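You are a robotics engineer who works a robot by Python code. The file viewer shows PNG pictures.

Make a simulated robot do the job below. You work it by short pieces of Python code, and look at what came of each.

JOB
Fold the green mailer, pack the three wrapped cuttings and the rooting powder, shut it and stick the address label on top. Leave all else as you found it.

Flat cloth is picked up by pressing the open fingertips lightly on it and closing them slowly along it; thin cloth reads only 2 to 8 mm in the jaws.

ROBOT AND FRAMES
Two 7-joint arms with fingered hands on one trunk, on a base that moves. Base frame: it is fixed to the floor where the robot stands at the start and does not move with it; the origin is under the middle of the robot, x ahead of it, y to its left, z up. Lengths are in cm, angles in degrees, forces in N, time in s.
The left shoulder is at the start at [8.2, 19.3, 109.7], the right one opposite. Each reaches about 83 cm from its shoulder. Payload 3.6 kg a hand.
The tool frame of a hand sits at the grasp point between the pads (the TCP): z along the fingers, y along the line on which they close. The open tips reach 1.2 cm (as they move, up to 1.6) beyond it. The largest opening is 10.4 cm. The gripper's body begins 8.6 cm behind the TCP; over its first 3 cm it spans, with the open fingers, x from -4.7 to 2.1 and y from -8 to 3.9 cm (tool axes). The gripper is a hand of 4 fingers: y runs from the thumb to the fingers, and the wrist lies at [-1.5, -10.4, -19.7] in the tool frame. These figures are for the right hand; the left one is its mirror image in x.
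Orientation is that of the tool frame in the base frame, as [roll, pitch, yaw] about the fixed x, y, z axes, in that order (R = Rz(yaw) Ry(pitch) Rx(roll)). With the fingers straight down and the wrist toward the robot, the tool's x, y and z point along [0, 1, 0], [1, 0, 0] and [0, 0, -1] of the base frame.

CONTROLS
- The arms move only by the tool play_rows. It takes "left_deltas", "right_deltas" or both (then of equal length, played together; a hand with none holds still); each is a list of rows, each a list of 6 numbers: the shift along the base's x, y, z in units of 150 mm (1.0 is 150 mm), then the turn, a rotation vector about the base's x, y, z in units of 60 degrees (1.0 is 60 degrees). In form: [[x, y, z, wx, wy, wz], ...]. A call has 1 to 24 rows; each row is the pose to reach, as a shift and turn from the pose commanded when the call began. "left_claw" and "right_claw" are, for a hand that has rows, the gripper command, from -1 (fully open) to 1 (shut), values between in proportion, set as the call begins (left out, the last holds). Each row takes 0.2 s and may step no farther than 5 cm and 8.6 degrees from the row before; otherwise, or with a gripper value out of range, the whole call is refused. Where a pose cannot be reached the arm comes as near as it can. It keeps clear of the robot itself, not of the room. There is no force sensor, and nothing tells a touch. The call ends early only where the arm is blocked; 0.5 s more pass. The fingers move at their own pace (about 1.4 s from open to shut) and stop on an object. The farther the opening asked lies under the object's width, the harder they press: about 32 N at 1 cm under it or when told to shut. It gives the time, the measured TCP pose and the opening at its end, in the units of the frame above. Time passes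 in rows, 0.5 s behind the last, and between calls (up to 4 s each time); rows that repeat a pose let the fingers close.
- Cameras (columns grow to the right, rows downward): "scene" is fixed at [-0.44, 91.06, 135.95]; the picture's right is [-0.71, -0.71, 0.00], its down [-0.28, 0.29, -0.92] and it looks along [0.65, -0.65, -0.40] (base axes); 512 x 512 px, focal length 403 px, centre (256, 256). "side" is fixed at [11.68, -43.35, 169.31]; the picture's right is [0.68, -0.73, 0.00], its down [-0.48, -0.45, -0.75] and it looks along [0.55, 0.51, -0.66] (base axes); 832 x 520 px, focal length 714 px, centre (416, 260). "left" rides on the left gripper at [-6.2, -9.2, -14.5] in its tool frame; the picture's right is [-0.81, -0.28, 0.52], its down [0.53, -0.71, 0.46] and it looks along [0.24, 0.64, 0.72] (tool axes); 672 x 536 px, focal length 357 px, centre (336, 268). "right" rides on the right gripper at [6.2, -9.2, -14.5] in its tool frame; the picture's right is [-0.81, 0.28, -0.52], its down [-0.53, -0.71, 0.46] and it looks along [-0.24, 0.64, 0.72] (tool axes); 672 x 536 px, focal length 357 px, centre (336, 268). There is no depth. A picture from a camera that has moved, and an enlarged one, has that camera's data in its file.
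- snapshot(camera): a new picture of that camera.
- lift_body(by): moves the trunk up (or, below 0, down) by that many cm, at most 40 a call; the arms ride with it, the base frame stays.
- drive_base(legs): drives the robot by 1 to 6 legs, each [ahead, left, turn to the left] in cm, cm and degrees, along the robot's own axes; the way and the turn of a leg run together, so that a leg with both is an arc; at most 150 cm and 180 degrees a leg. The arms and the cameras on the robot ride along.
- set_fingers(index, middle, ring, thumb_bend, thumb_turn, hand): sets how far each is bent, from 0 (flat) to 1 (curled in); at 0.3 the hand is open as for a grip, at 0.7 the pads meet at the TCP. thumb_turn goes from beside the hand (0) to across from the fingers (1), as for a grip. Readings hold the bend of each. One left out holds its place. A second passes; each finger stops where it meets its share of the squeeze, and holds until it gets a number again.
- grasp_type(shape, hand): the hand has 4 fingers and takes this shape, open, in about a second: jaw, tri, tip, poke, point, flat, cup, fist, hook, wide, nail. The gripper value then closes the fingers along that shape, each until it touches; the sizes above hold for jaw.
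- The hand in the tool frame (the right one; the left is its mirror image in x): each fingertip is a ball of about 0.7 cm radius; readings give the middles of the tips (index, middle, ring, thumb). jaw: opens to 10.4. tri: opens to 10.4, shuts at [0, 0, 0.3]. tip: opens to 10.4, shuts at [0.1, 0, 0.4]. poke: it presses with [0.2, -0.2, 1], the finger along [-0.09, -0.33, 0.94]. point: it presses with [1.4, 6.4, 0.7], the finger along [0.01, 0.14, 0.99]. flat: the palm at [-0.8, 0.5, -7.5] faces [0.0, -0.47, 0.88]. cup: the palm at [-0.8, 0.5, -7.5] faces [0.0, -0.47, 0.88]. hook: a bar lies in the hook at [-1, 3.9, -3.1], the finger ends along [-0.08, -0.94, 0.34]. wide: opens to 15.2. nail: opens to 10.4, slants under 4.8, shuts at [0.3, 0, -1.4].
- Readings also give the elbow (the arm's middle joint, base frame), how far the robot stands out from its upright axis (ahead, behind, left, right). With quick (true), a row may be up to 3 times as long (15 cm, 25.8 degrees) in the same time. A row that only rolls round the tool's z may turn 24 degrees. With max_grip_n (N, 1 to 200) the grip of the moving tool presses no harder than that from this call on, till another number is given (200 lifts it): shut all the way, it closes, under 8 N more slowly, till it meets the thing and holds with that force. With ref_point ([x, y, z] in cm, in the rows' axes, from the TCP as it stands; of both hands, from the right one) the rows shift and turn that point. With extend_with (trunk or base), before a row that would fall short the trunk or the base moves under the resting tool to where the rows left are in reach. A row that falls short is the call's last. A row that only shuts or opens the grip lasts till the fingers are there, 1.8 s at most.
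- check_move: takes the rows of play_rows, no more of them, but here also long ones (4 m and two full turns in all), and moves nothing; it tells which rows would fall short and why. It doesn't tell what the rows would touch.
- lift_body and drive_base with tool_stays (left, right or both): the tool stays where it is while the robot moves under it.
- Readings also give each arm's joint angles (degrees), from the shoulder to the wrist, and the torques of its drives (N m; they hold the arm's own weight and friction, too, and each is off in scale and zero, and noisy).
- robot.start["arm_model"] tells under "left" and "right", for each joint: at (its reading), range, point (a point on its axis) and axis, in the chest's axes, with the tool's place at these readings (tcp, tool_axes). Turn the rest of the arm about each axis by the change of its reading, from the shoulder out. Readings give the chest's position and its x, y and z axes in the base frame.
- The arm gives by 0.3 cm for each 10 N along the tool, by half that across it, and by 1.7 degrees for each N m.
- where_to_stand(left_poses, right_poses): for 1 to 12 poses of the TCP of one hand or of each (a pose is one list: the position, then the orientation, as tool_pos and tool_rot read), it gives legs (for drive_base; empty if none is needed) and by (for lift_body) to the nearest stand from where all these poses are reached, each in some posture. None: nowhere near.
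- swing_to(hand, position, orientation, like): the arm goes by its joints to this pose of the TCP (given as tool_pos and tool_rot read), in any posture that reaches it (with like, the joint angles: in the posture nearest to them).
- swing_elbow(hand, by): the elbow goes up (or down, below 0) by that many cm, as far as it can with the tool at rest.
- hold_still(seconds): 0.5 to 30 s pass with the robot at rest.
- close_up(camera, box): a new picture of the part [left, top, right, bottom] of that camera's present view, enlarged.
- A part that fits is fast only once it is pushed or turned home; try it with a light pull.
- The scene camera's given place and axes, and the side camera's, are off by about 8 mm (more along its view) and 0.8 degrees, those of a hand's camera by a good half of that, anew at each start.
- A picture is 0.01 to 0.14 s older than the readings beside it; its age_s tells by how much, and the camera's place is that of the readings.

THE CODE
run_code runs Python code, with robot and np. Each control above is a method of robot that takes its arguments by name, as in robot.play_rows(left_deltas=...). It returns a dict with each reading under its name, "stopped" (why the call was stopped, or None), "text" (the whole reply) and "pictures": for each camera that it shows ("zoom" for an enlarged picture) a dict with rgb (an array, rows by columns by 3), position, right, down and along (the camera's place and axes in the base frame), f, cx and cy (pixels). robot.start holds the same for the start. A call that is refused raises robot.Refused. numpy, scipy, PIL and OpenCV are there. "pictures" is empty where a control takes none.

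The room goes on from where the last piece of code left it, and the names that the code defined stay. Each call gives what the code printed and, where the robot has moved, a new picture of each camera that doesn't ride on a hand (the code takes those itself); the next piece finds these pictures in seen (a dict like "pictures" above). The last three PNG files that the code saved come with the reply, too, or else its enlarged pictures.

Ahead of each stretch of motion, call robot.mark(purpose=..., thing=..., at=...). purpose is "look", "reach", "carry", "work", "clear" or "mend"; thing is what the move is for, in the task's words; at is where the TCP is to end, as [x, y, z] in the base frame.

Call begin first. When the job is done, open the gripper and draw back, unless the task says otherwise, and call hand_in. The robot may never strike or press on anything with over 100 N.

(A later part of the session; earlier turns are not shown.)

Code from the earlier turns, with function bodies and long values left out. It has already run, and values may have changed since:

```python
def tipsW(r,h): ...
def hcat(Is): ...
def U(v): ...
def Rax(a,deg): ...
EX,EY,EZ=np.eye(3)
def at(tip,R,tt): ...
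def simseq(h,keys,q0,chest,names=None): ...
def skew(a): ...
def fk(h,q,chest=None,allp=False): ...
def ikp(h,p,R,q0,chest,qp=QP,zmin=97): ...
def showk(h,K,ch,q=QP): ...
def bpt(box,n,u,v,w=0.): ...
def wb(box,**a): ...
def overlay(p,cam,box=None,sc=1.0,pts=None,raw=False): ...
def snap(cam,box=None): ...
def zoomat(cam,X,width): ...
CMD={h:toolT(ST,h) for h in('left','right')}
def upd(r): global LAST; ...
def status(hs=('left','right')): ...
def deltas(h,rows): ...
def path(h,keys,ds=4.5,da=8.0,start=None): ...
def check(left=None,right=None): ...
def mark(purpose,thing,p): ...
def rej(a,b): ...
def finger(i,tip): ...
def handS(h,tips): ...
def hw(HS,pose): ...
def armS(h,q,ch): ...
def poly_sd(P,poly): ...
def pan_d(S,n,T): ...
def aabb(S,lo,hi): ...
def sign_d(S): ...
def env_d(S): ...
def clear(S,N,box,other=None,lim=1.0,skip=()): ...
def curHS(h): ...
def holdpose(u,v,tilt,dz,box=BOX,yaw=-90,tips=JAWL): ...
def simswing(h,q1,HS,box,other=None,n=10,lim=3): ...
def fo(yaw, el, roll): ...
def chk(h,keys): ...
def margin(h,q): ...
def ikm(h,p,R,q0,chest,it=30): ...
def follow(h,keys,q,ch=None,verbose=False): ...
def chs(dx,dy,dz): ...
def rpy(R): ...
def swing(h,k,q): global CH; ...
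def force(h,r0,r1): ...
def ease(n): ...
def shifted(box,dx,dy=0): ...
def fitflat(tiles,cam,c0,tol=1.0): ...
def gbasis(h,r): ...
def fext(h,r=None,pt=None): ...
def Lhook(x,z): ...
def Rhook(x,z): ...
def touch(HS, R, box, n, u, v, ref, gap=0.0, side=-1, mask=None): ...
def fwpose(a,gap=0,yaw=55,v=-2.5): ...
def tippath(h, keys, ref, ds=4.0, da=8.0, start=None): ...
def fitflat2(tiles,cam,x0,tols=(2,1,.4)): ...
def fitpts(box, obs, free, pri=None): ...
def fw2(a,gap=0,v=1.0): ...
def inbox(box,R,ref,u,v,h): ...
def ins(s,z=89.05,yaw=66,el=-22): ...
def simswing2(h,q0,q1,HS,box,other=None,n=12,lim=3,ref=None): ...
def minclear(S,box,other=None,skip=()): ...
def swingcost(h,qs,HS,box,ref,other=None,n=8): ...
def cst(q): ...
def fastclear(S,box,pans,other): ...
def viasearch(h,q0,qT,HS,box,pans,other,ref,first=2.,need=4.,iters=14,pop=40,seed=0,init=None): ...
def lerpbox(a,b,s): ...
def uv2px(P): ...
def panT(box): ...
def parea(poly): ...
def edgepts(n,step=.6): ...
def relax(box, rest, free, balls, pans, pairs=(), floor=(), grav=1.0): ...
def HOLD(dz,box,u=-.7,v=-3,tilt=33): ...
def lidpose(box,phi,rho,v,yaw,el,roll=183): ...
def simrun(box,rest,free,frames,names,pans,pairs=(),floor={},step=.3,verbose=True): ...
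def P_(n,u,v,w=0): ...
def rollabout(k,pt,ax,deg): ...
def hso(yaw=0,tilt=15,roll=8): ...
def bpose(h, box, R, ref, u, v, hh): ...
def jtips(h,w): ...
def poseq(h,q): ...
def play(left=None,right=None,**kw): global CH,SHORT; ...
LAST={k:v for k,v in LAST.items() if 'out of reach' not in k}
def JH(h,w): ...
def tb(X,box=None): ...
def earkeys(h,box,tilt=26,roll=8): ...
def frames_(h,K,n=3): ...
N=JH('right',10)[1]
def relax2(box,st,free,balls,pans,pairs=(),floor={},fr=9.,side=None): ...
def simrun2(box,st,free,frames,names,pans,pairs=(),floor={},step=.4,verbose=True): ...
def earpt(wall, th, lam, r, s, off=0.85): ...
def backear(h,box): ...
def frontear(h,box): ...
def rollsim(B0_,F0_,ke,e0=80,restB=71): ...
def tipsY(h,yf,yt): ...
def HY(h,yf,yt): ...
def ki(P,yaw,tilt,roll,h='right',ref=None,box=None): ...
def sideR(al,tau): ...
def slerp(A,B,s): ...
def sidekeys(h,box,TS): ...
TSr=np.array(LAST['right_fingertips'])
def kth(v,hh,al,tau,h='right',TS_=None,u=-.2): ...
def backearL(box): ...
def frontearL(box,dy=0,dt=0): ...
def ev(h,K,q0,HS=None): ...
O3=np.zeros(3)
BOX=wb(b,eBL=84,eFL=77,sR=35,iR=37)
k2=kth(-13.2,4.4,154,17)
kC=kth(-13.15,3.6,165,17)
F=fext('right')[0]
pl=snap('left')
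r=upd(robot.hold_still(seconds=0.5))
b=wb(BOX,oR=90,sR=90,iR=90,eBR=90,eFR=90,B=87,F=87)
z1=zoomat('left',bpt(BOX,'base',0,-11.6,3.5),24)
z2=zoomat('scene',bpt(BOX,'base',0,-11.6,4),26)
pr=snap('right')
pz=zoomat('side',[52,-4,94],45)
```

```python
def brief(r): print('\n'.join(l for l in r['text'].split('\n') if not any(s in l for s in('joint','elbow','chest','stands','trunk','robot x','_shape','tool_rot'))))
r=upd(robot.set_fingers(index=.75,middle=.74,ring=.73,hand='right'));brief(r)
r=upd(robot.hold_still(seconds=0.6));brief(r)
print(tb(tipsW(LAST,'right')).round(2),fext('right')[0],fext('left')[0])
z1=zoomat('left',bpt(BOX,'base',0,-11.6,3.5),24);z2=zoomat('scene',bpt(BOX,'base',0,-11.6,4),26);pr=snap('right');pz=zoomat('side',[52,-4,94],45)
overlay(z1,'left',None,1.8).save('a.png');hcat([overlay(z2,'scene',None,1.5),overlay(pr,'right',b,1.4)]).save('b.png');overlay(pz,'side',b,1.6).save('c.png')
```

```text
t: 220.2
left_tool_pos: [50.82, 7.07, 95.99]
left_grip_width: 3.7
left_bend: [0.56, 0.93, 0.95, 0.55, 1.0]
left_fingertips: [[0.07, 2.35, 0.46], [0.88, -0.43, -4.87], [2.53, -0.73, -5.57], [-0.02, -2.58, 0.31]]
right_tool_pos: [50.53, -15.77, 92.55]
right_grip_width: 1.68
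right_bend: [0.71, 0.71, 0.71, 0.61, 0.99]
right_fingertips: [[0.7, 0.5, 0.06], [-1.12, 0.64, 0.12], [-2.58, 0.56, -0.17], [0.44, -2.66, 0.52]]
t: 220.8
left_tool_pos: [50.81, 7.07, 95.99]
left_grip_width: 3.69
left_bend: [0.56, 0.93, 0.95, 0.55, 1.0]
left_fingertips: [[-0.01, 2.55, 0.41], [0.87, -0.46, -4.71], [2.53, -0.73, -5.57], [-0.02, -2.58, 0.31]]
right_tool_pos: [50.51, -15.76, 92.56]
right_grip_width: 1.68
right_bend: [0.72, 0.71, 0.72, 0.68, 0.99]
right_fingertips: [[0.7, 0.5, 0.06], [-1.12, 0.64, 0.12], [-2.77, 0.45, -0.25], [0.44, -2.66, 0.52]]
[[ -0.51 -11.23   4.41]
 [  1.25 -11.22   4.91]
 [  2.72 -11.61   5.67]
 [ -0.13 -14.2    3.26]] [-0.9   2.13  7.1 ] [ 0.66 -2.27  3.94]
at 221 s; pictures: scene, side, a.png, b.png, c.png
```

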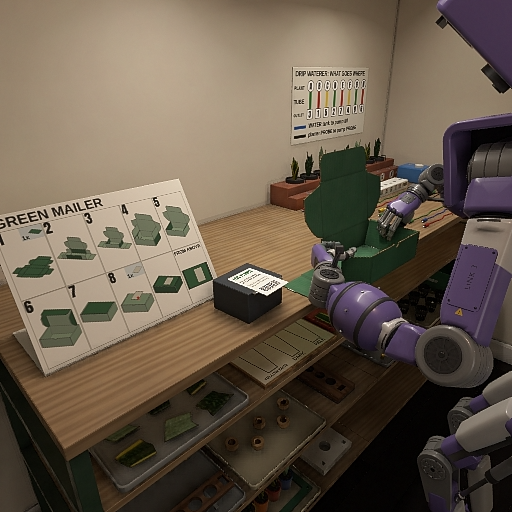

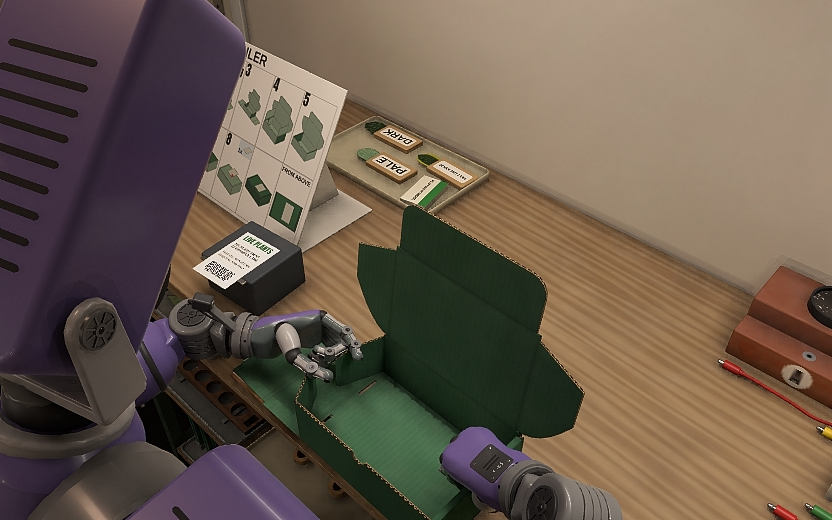

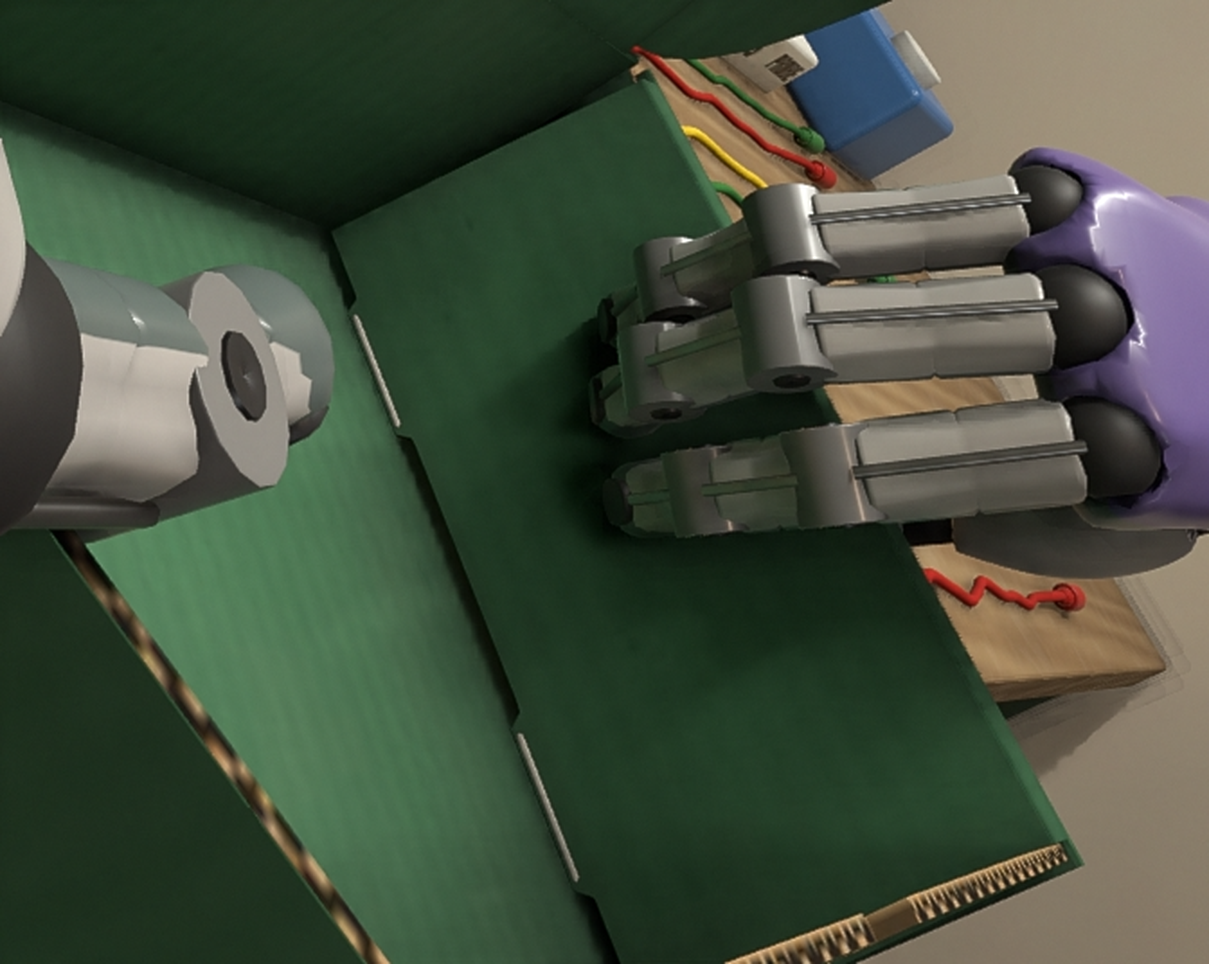

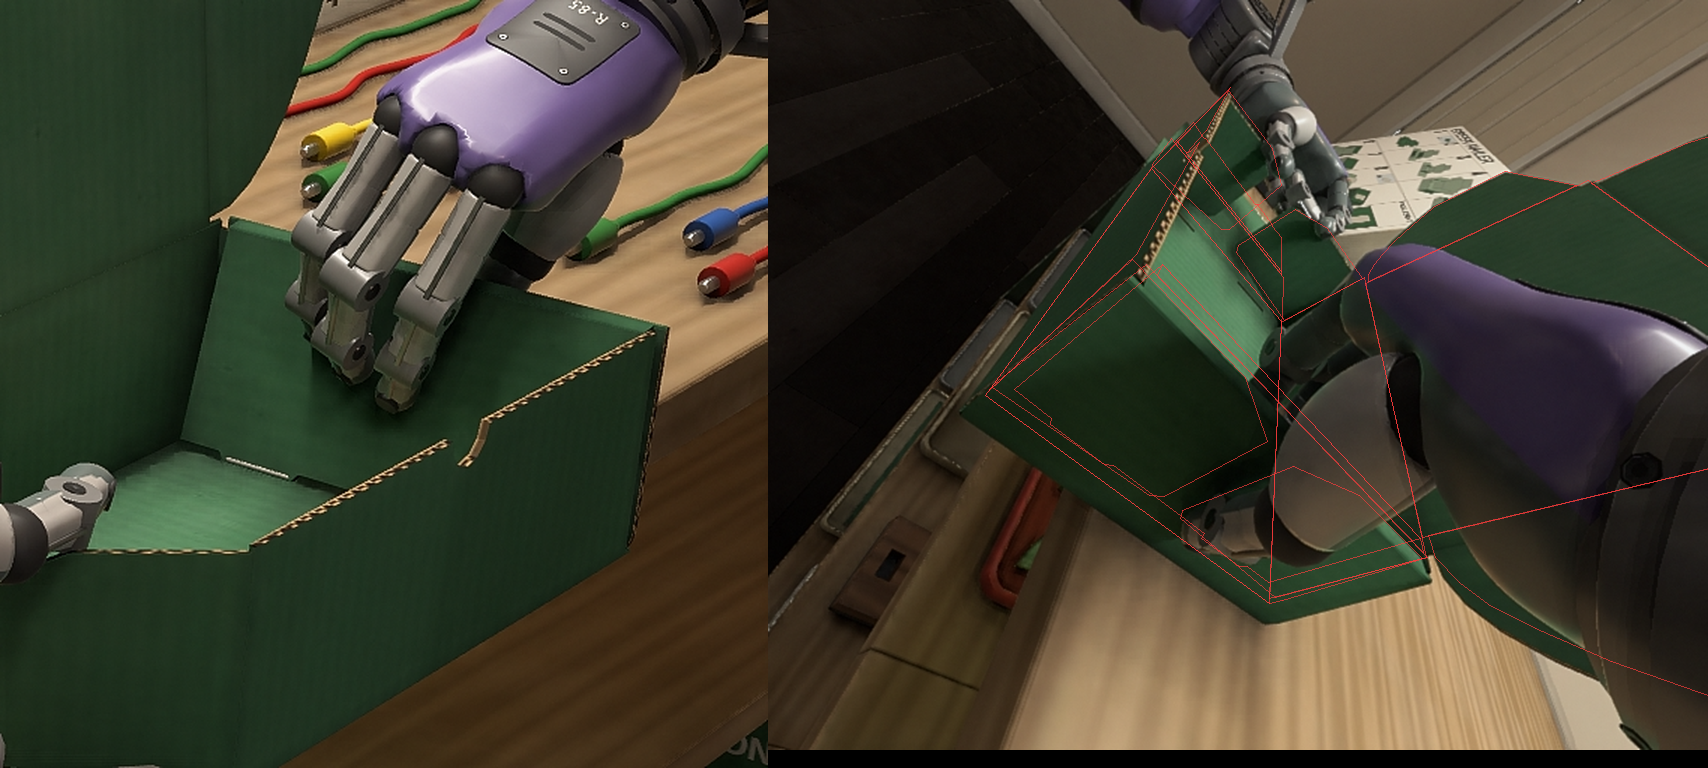

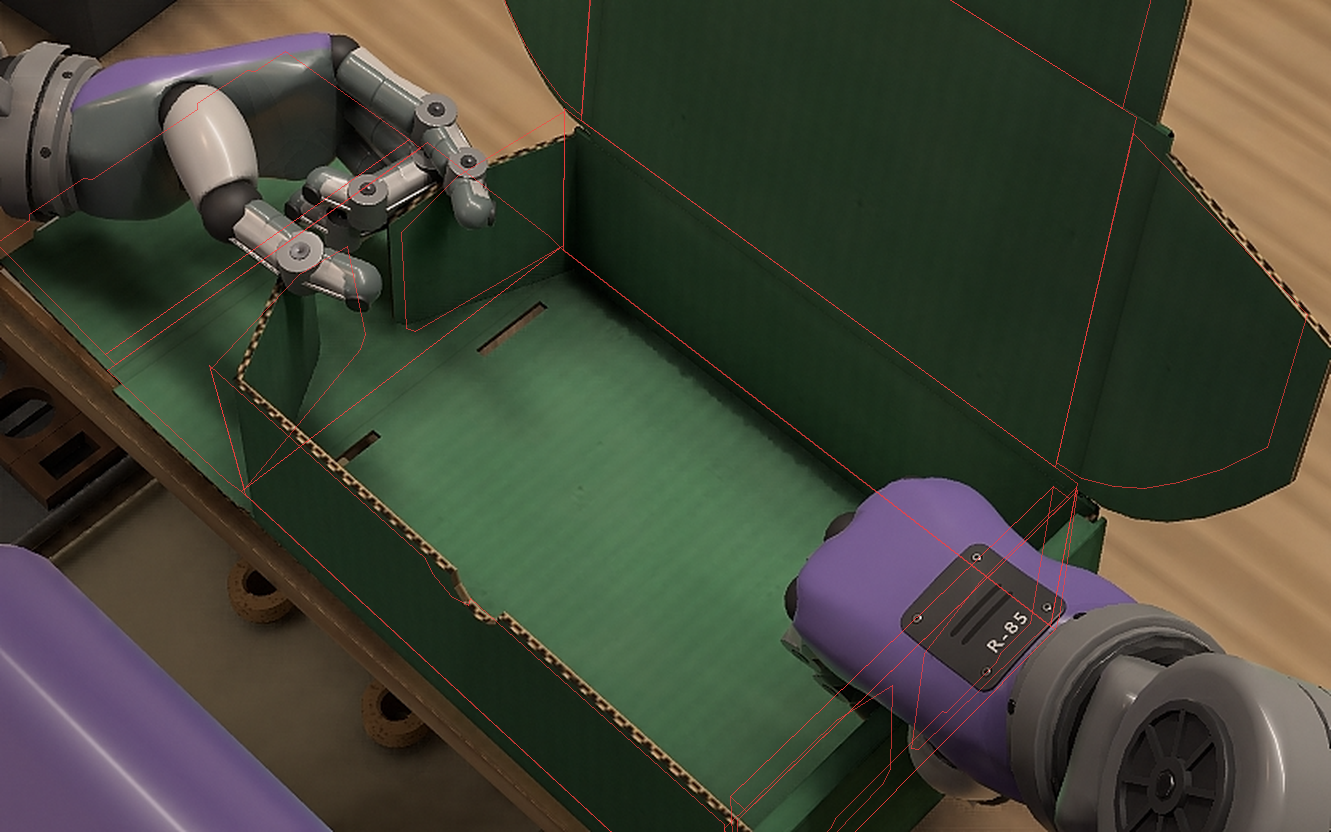

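```python
thW=tipsW(LAST,'right')[3];ua=Rax(EZ,BOX['yaw'])@EX
k0=CMD['right'];k1=rollabout(k0,thW,ua,8)
print((k1[0]+k1[1]@np.array(LAST['right_fingertips'][0]))-(k0[0]+k0[1]@np.array(LAST['right_fingertips'][0])))
r=play(right=[rollabout(k0,thW,ua,a) for a in(2.5,5,8)]);brief(r)
print(tb(tipsW(LAST,'right')).round(2),fext('right')[0],fext('left')[0])
z1=zoomat('left',bpt(BOX,'base',0,-12.6,3.5),24);z2=zoomat('scene',bpt(BOX,'base',0,-12.6,4),26);pr=snap('right');pz=zoomat('side',[52,-4,94],45)
overlay(z1,'left',None,1.8).save('a.png');hcat([overlay(z2,'scene',None,1.5),overlay(pr,'right',None,1.4)]).save('b.png');overlay(pz,'side',None,1.6).save('c.png')
```

```text
[-0.   -0.18  0.42]
t: 221.8
left_tool_pos: [50.8, 7.06, 95.98]
left_grip_width: 3.75
left_bend: [0.55, 0.93, 0.95, 0.55, 1.0]
left_fingertips: [[-0.01, 2.55, 0.41], [0.87, -0.46, -4.71], [2.53, -0.73, -5.57], [-0.02, -2.58, 0.31]]
right_tool_pos: [50.32, -16.0, 92.86]
right_grip_width: 1.75
right_bend: [0.72, 0.71, 0.71, 0.6, 0.99]
right_fingertips: [[0.7, 0.44, 0.12], [-1.12, 0.64, 0.12], [-2.67, 0.48, -0.27], [0.37, -2.8, 0.48]]
[[ -0.68 -11.5    4.71]
 [  1.06 -11.51   5.28]
 [  2.43 -11.97   5.98]
 [ -0.26 -14.41   3.26]] [-1.73  1.45  5.04] [ 0.98 -3.    3.65]
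at 222 s; pictures: scene, side, a.png, b.png, c.png
```

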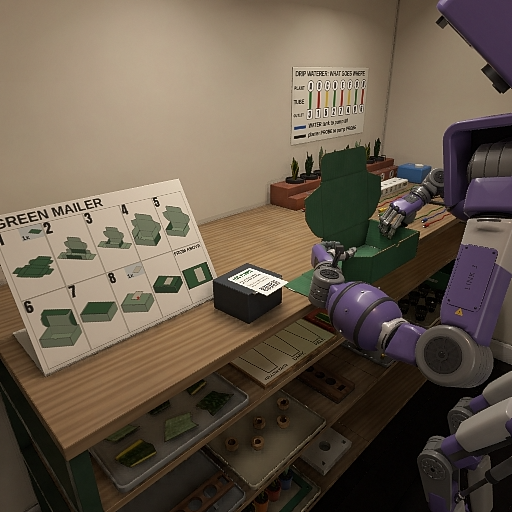

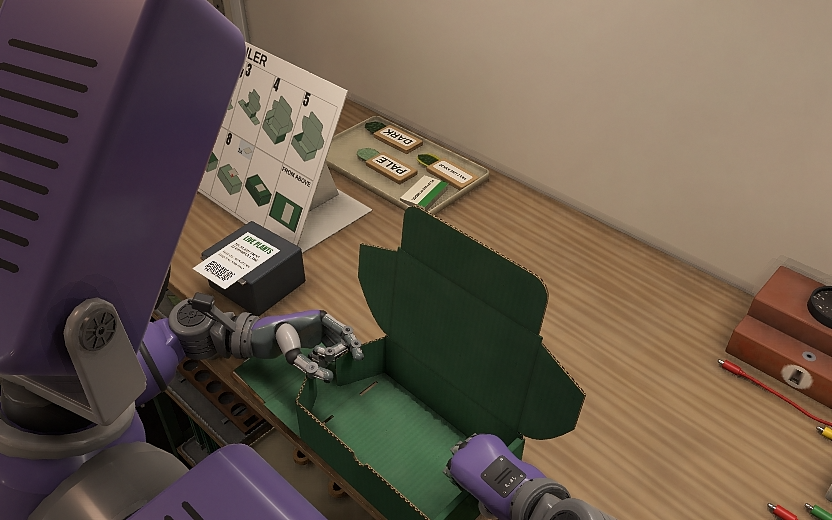

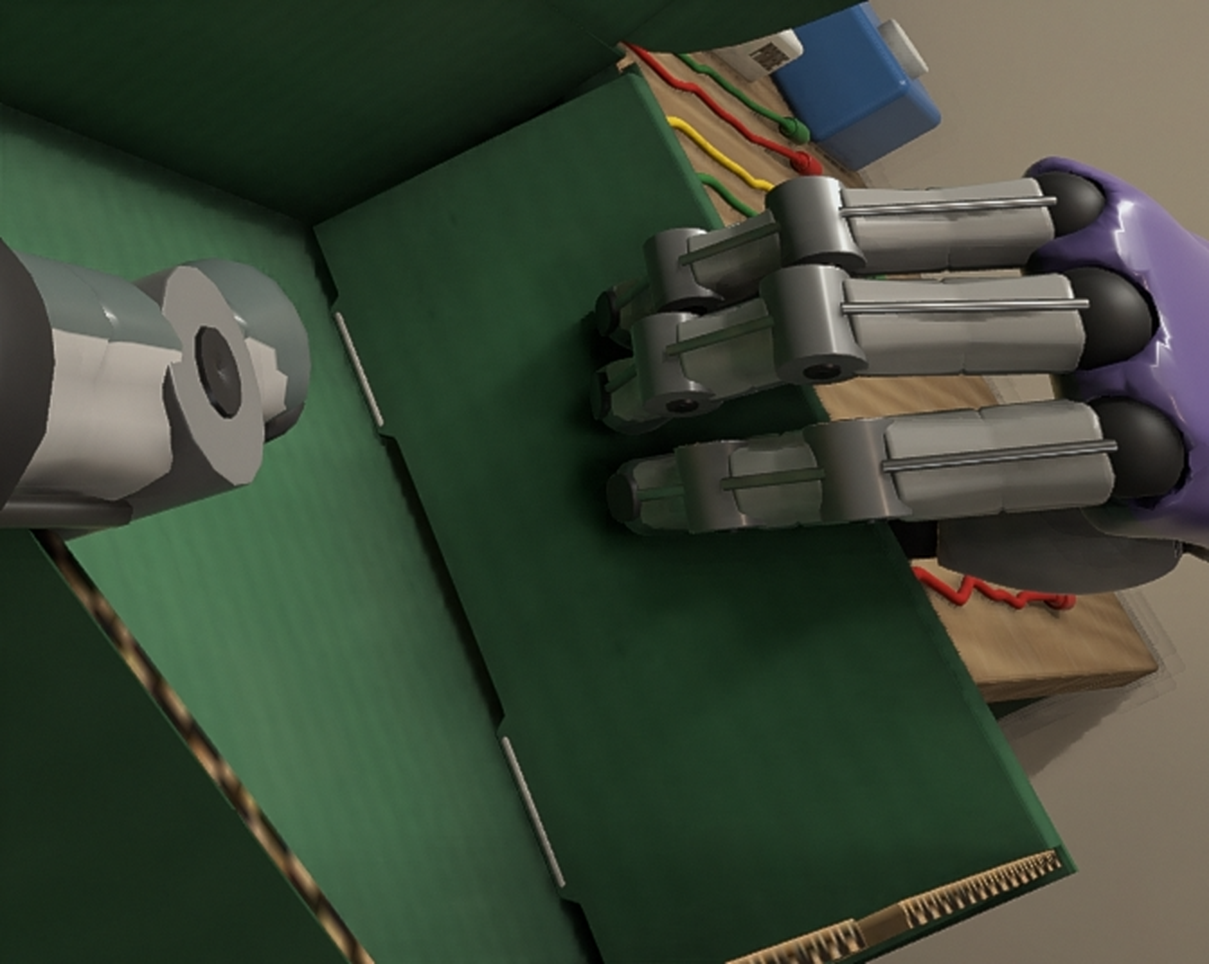

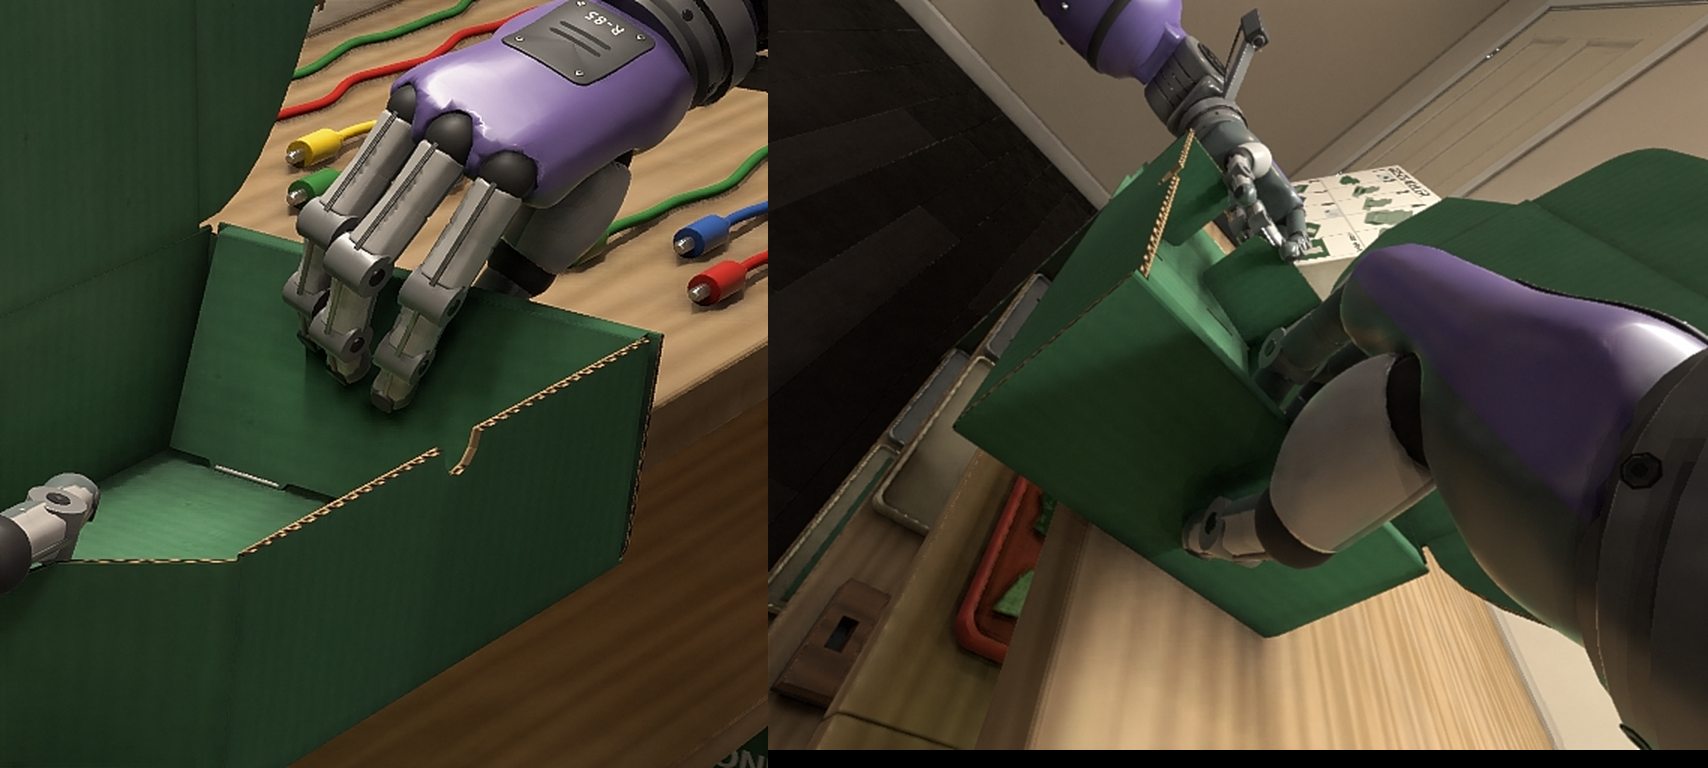

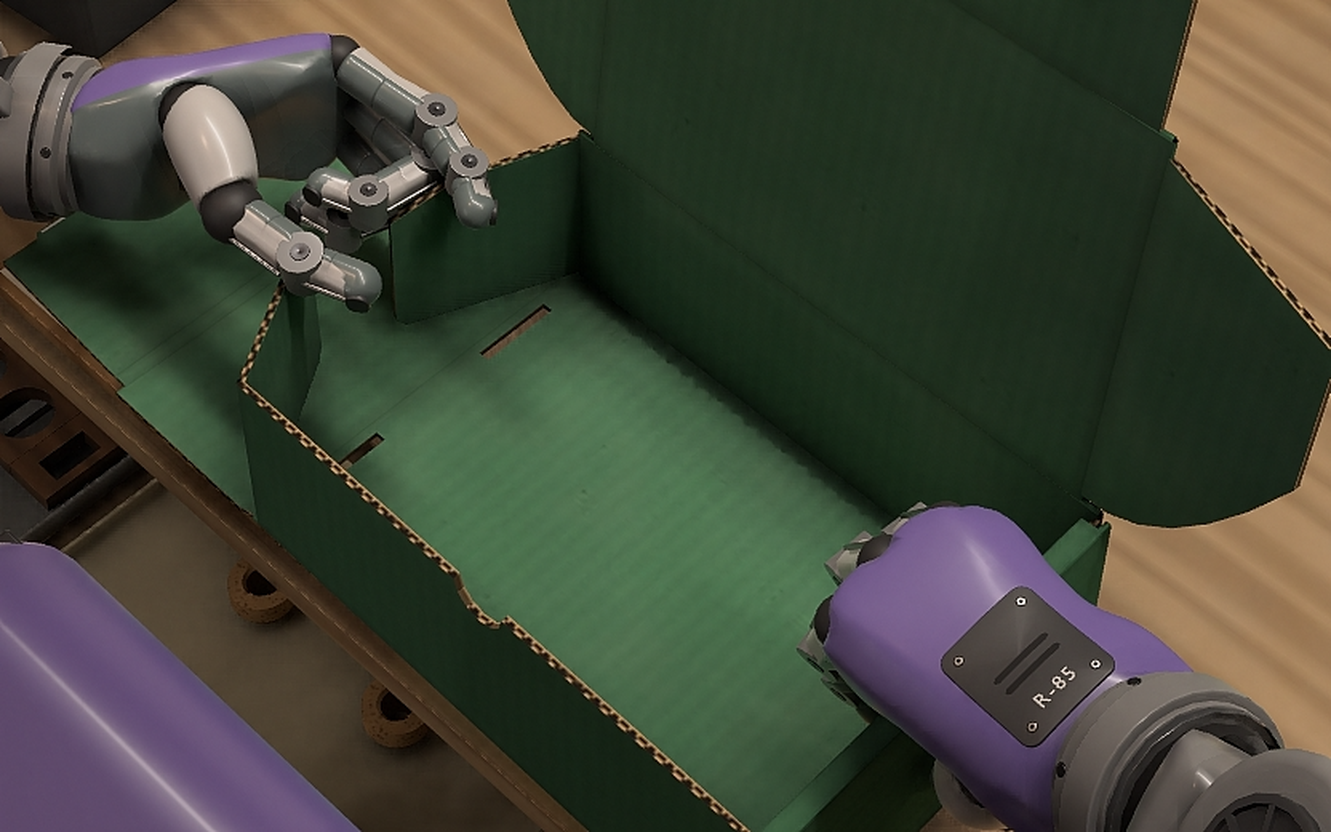

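```python
o=[(pz,'side',*P_('base',5.55,11.6,0.1),np.array([548,307])/1.6),(pz,'side',*P_('base',2.75,11.6,0.1),np.array([484,356])/1.6),(pz,'side',*P_('base',-2.75,11.6,0.1),np.array([381,436])/1.6),
(pz,'side',*P_('F',-15.55,12,0),np.array([243,381])/1.6),(pz,'side',*P_('F',-15.55,-1.05,0),np.array([500,620])/1.6),(pz,'side',*P_('B',15.55,-12,0),np.array([1101,513])/1.6),(pz,'side',*P_('oR',7.95,-20.05,-.12),np.array([1110,527])/1.6),
(pr,'right',*P_('oR',-7.95,-12.3,-.12),np.array([953-768,429])/1.4),(pr,'right',*P_('oR',7.95,-12.3,-.12),np.array([1267-768,637])/1.4),(pr,'right',*P_('oR',-7.95,-20.05,-.12),np.array([1140-768,272])/1.4),(pr,'right',*P_('oR',7.95,-20.05,-.12),np.array([1427-768,570])/1.4),
(z1,'left',*P_('iR',7.25,-28.2,-.12),np.array([314,227])/1.8),(z1,'left',*P_('iR',5.65,-28.2,-.12),np.array([337,297])/1.8),(z1,'left',*P_('iR',2.65,-28.2,-.12),np.array([396,437])/1.8),(z1,'left',*P_('iR',-2.65,-28.2,-.12),np.array([503,716])/1.8),(z1,'left',*P_('iR',-5.65,-28.2,-.12),np.array([580,903])/1.8),(z1,'left',*P_('iR',7.55,-20.7,-.12),np.array([628,76])/1.8),
(z2,'scene',*P_('iR',7.25,-28.2,-.12),np.array([171,446])/1.5),(z2,'scene',*P_('iR',2.65,-28.2,-.12),np.array([287,484])/1.5),(z2,'scene',*P_('iR',7.55,-20.7,-.12),np.array([218,232])/1.5),(z2,'scene',*P_('F',-15.55,-1.05,0),np.array([478,428])/1.5)]
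b3=fitpts(wb(BOX,oR=89,sR=85,iR=85,eBR=90,eFR=90,B=88,F=89,eFL=60,eBL=72),o,['x','y','yaw','F','B','oR','sR','iR'])
print('tab',tb(bpt(b3,'iR',4,-28.55),b3).round(2),'root',tb(bpt(b3,'iR',4,-20.76),b3).round(2),tb(tipsW(LAST,'right'),b3).round(2))
zz=zoomat('left',bpt(b3,'base',-4.1,-11,0.5),7);zy=zoomat('scene',bpt(b3,'base',4.1,-11,0.5),8)
sl=[np.r_[bpt(b3,'base',u,v,.1),.05] for u in(-5.55,-2.75,2.75,5.55) for v in(-11.35,-11.85)]
overlay(z1,'left',b3,1.8,pts=sl).save('a.png');hcat([overlay(zz,'left',None,1.3,pts=sl),overlay(zy,'scene',None,1.4,pts=sl)]).save('b.png')
```

```text
{'x': np.float64(50.18), 'y': np.float64(-5.23), 'yaw': np.float64(-1.25), 'F': np.float64(91.0), 'B': np.float64(86.71), 'oR': np.float64(89.44), 'sR': np.float64(106.36), 'iR': np.float64(57.74)} res [-0.12  0.13  0.23 -0.12 -0.12  0.12 -0.17  0.01  0.03 -0.06  0.04  0.04 -0.12 -0.04 -0.09 -0.17  0.07  0.16 -0.18 -0.06  0.1   0.14  0.02  0.04  0.1   0.
  0.01 -0.05  0.09 -0.06  0.   -0.15 -0.09 -0.04 -0.06  0.07 -0.01 -0.01 -0.05  0.16 -0.12  0.14]
tab [[ 4.   -9.5   0.31]] root [[  4.   -11.71   7.78]] [[ -0.26 -10.24   4.71]
 [  1.48 -10.25   5.28]
 [  2.85 -10.7    5.98]
 [  0.17 -13.15   3.26]]
at 222 s; pictures: a.png, b.png
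```

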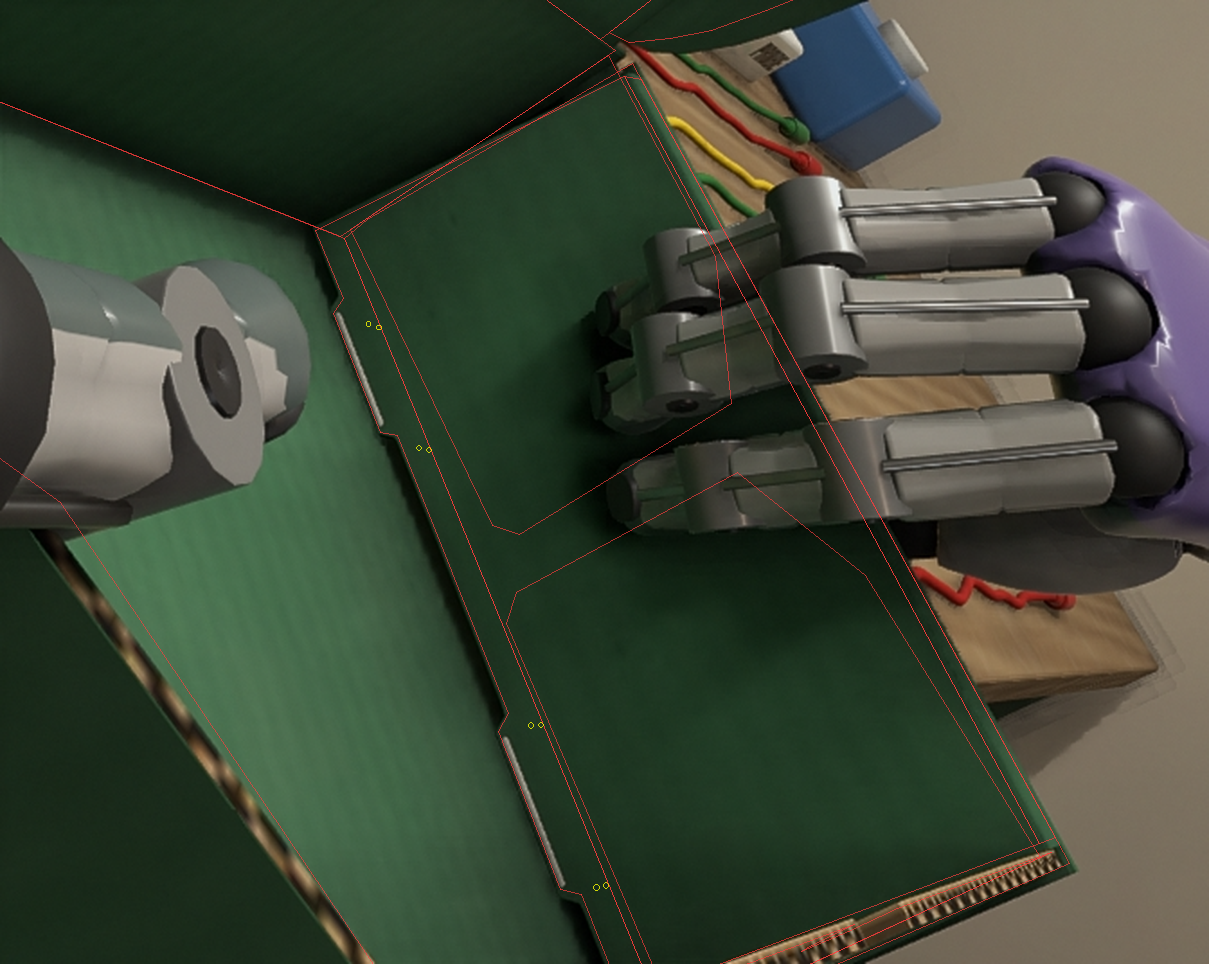

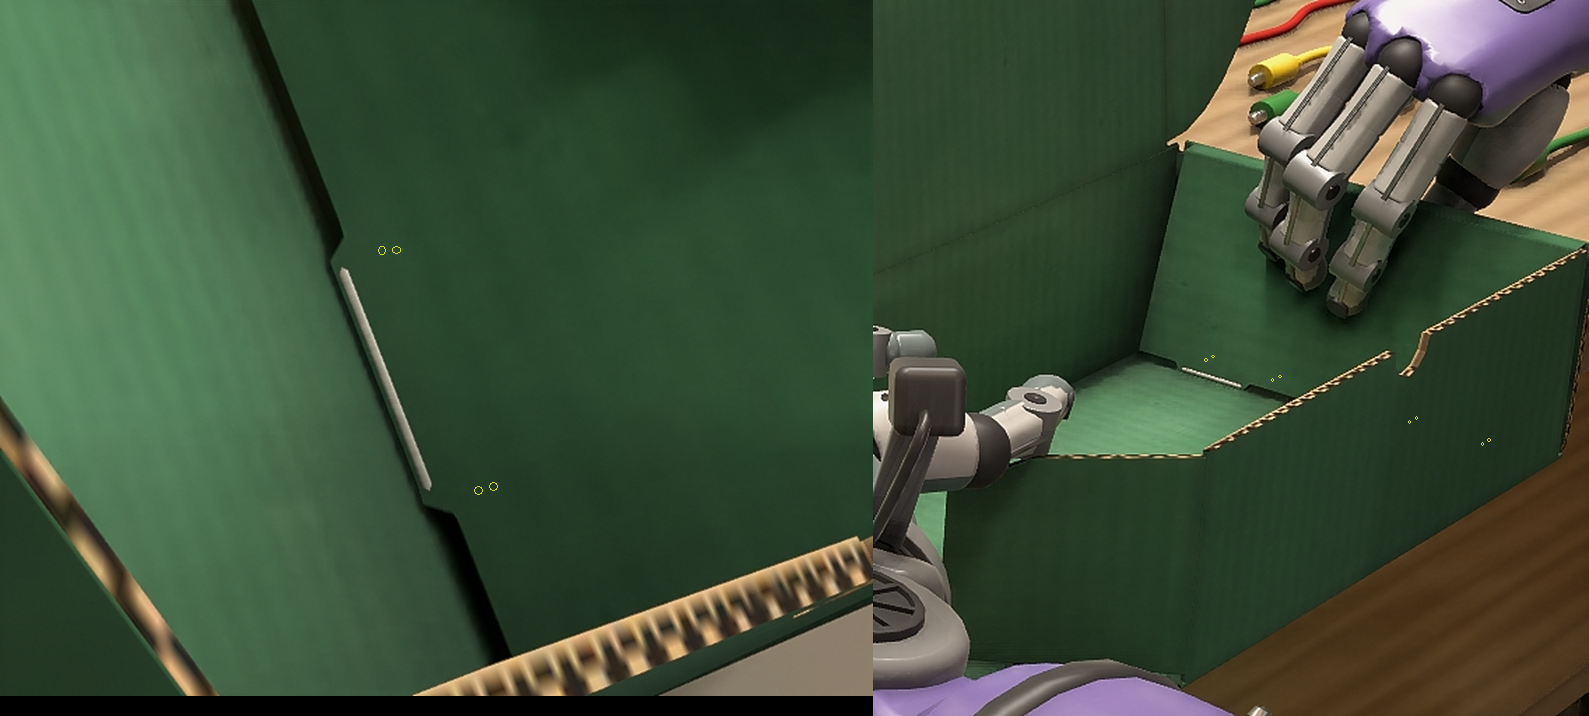

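```python
BOX=b3
kD=bpose('right',BOX,sideR(179,9),O3,-.9,-11.15,2.35)
for w in(3.8,2.6,1.0):print(w,clear(hw(JH('right',w),kD),N,BOX,None,1.2))
Q,mm,we,tot=follow('right',[kD],np.array(LAST['right_joint angles']),verbose=True)
kM=bpose('right',BOX,sideR(168,14),O3,-.6,-11.1,4.4)
rows=[CMD['right']]+tippath('right',[(*kM,2),(*kD,3)],O3);print(chk('right',rows))
mark('work','right inner wall: press the tabs into the slots',kD[0])
r=play(right=rows,right_claw=.5);brief(r);print(tb(tipsW(LAST,'right')).round(2),fext('right')[0],fext('left')[0])
z1=zoomat('left',bpt(BOX,'base',0,-11.6,3.5),24);z2=zoomat('scene',bpt(BOX,'base',0,-11.6,4),26)
overlay(z1,'left',BOX,1.8).save('a.png');overlay(z2,'scene',None,1.8).save('b.png')
```

```text
3.8 table:0.90(idxT) base:0.70(idxT) eFR:0.70(th2) oR:0.27(ths0) sR:0.37(ths0) iR:0.49(idxT)
2.6 table:0.97(idxT) base:0.77(idxT) eFR:0.22(th2) eBR:0.98(thT) oR:-0.04(th2) sR:0.17(ths0) iR:-0.07(idxT)
1.0 table:1.13(idxT) base:0.93(idxT) eFR:-0.50(thT) eBR:0.68(thT) oR:-0.72(thT) sR:-0.08(ths0) iR:-0.70(idxT)
   [ 37.  38. -16. 123.  71. -87. -51.] e 0.0 elb [ 24. -41.  98.] wr [ 47. -27. 110.]
every row is in reach
t: 224.6
left_tool_pos: [50.82, 7.09, 96.02]
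left_grip_width: 3.54
left_bend: [0.55, 0.93, 0.95, 0.56, 1.0]
left_fingertips: [[-0.01, 2.55, 0.41], [0.87, -0.46, -4.71], [2.53, -0.73, -5.57], [0.06, -2.53, 0.32]]
right_tool_pos: [49.1, -16.38, 90.66]
right_grip_width: 3.16
right_bend: [0.55, 0.57, 0.58, 0.59, 1.0]
right_fingertips: [[0.59, 2.54, 0.42], [-1.13, 2.32, 0.46], [-2.8, 2.36, 0.05], [0.02, -2.09, 0.27]]
[[ -1.35  -8.63   2.17]
 [  0.35  -8.85   2.4 ]
 [  1.94  -8.83   3.07]
 [ -0.82 -13.26   2.34]] [-0.31  0.22  7.41] [ 0.76 -1.93  5.14]
at 225 s; pictures: scene, side, a.png, b.png
```

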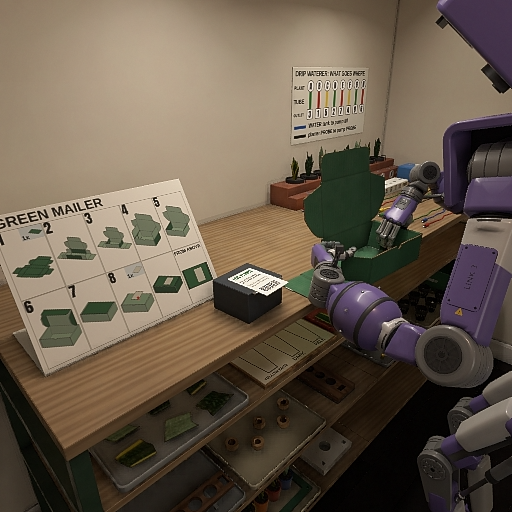

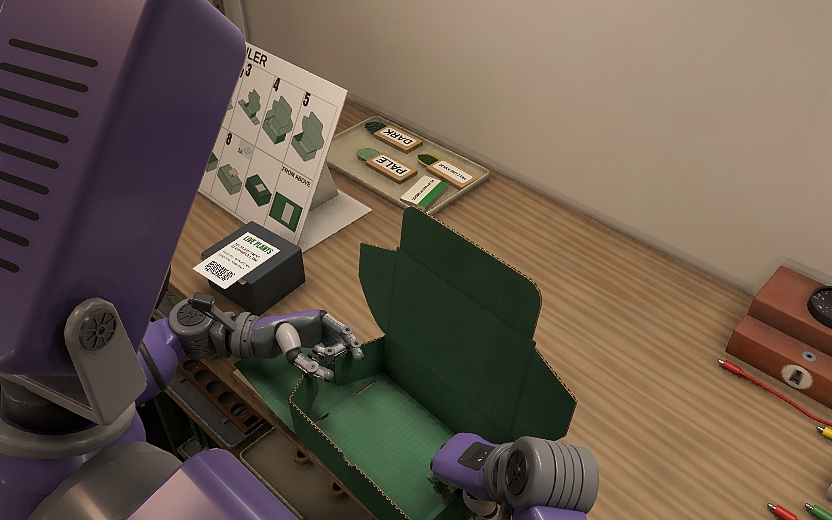

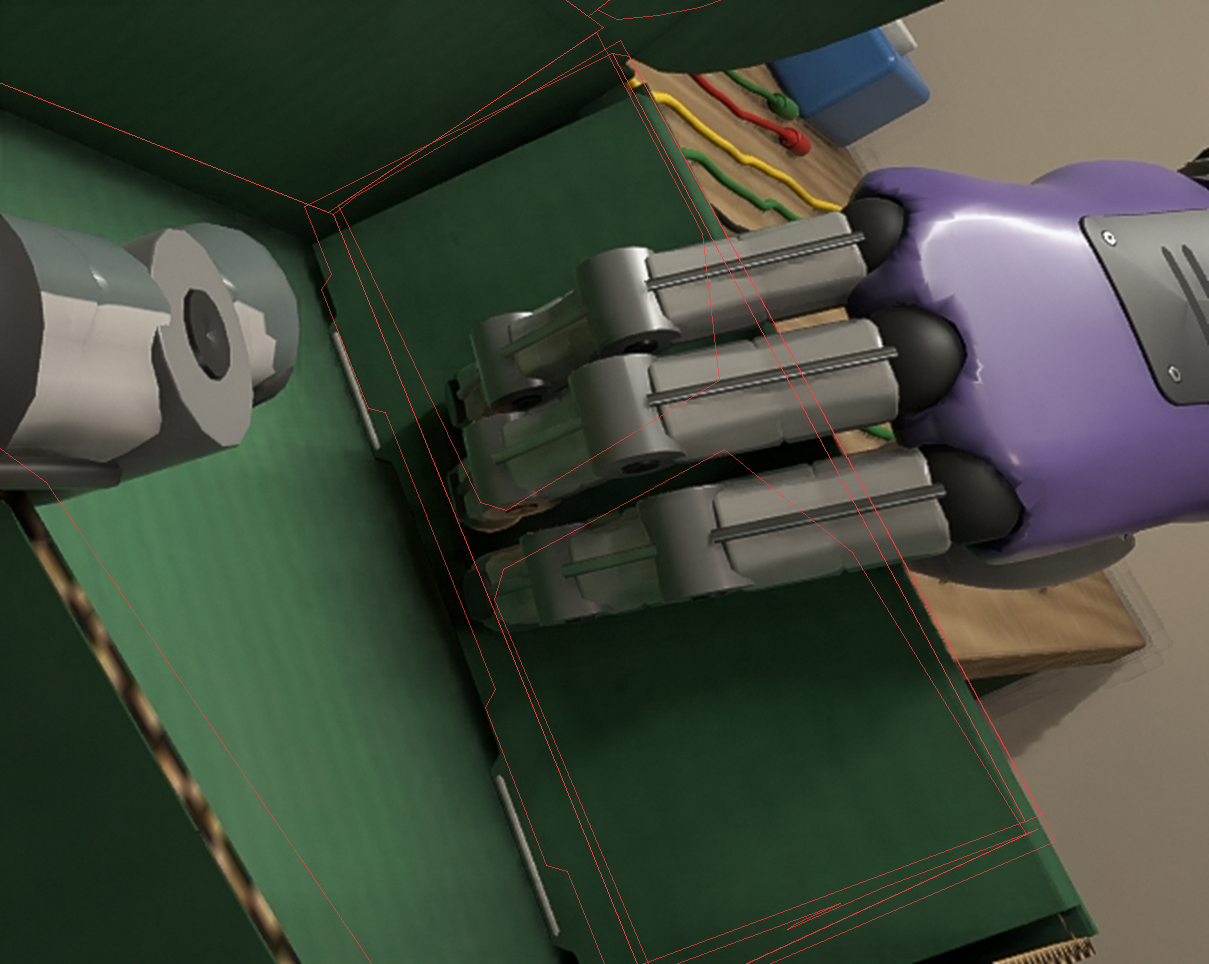

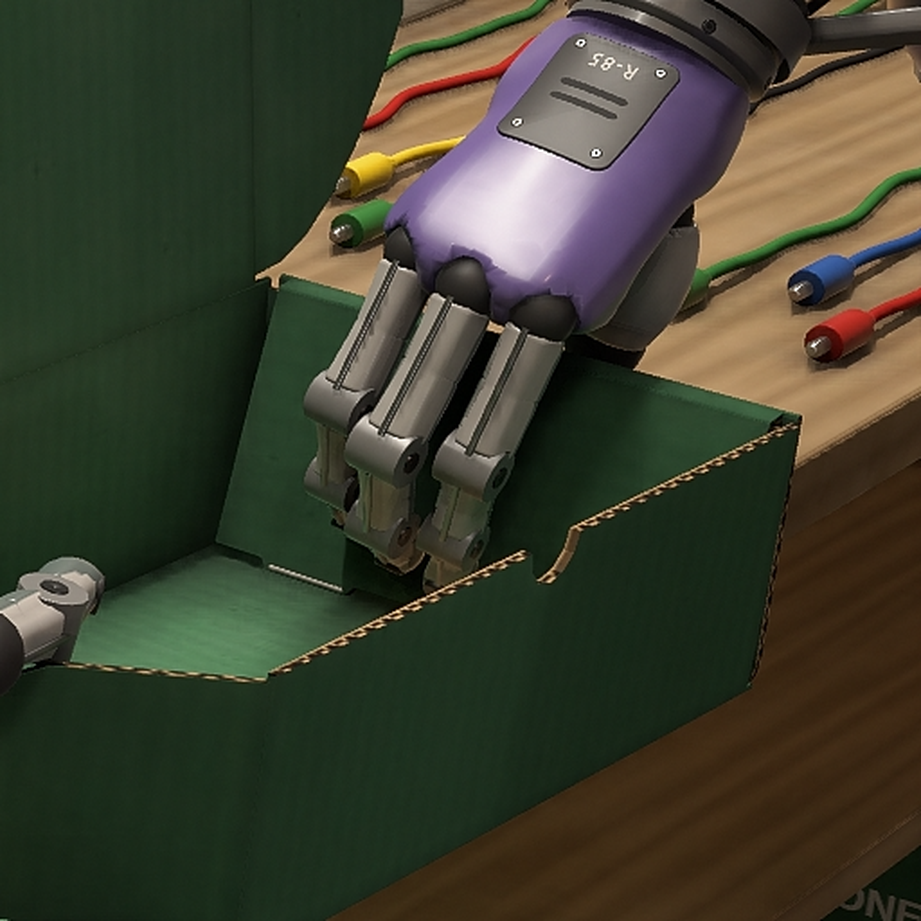

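```python
k0=CMD['right']
rows=[(k0[0]+np.array([0,-.7,.55])*s,k0[1]) for s in(.15,.3,.45,.6,.75,.9,1,1,1)]
r=play(right=rows,right_claw=1);brief(r);print(tb(tipsW(LAST,'right')).round(2),fext('right')[0],fext('left')[0])
z1=zoomat('left',bpt(BOX,'base',-1,-11.6,3.5),24);z2=zoomat('scene',bpt(BOX,'base',0,-11.6,4),26)
overlay(z1,'left',None,1.8).save('a.png');overlay(z2,'scene',None,1.8).save('b.png')
```

```text
t: 226.9
left_tool_pos: [50.83, 7.07, 95.98]
left_grip_width: 3.68
left_bend: [0.56, 0.93, 0.95, 0.56, 1.0]
left_fingertips: [[-0.02, 2.4, 0.43], [0.81, -0.4, -4.67], [2.53, -0.73, -5.57], [-0.03, -2.55, 0.26]]
right_tool_pos: [49.06, -17.13, 90.94]
right_grip_width: 1.95
right_bend: [0.63, 0.62, 0.62, 0.75, 1.0]
right_fingertips: [[0.61, 1.78, 0.22], [-1.05, 1.89, 0.21], [-2.59, 1.85, -0.1], [0.1, 0.03, -0.1]]
[[ -1.43 -10.14   2.64]
 [  0.21 -10.04   2.91]
 [  1.68 -10.09   3.46]
 [ -0.98 -11.9    3.  ]] [-0.87 -2.24  5.09] [ 0.59 -1.35  3.86]
at 227 s; pictures: scene, side, a.png, b.png
```

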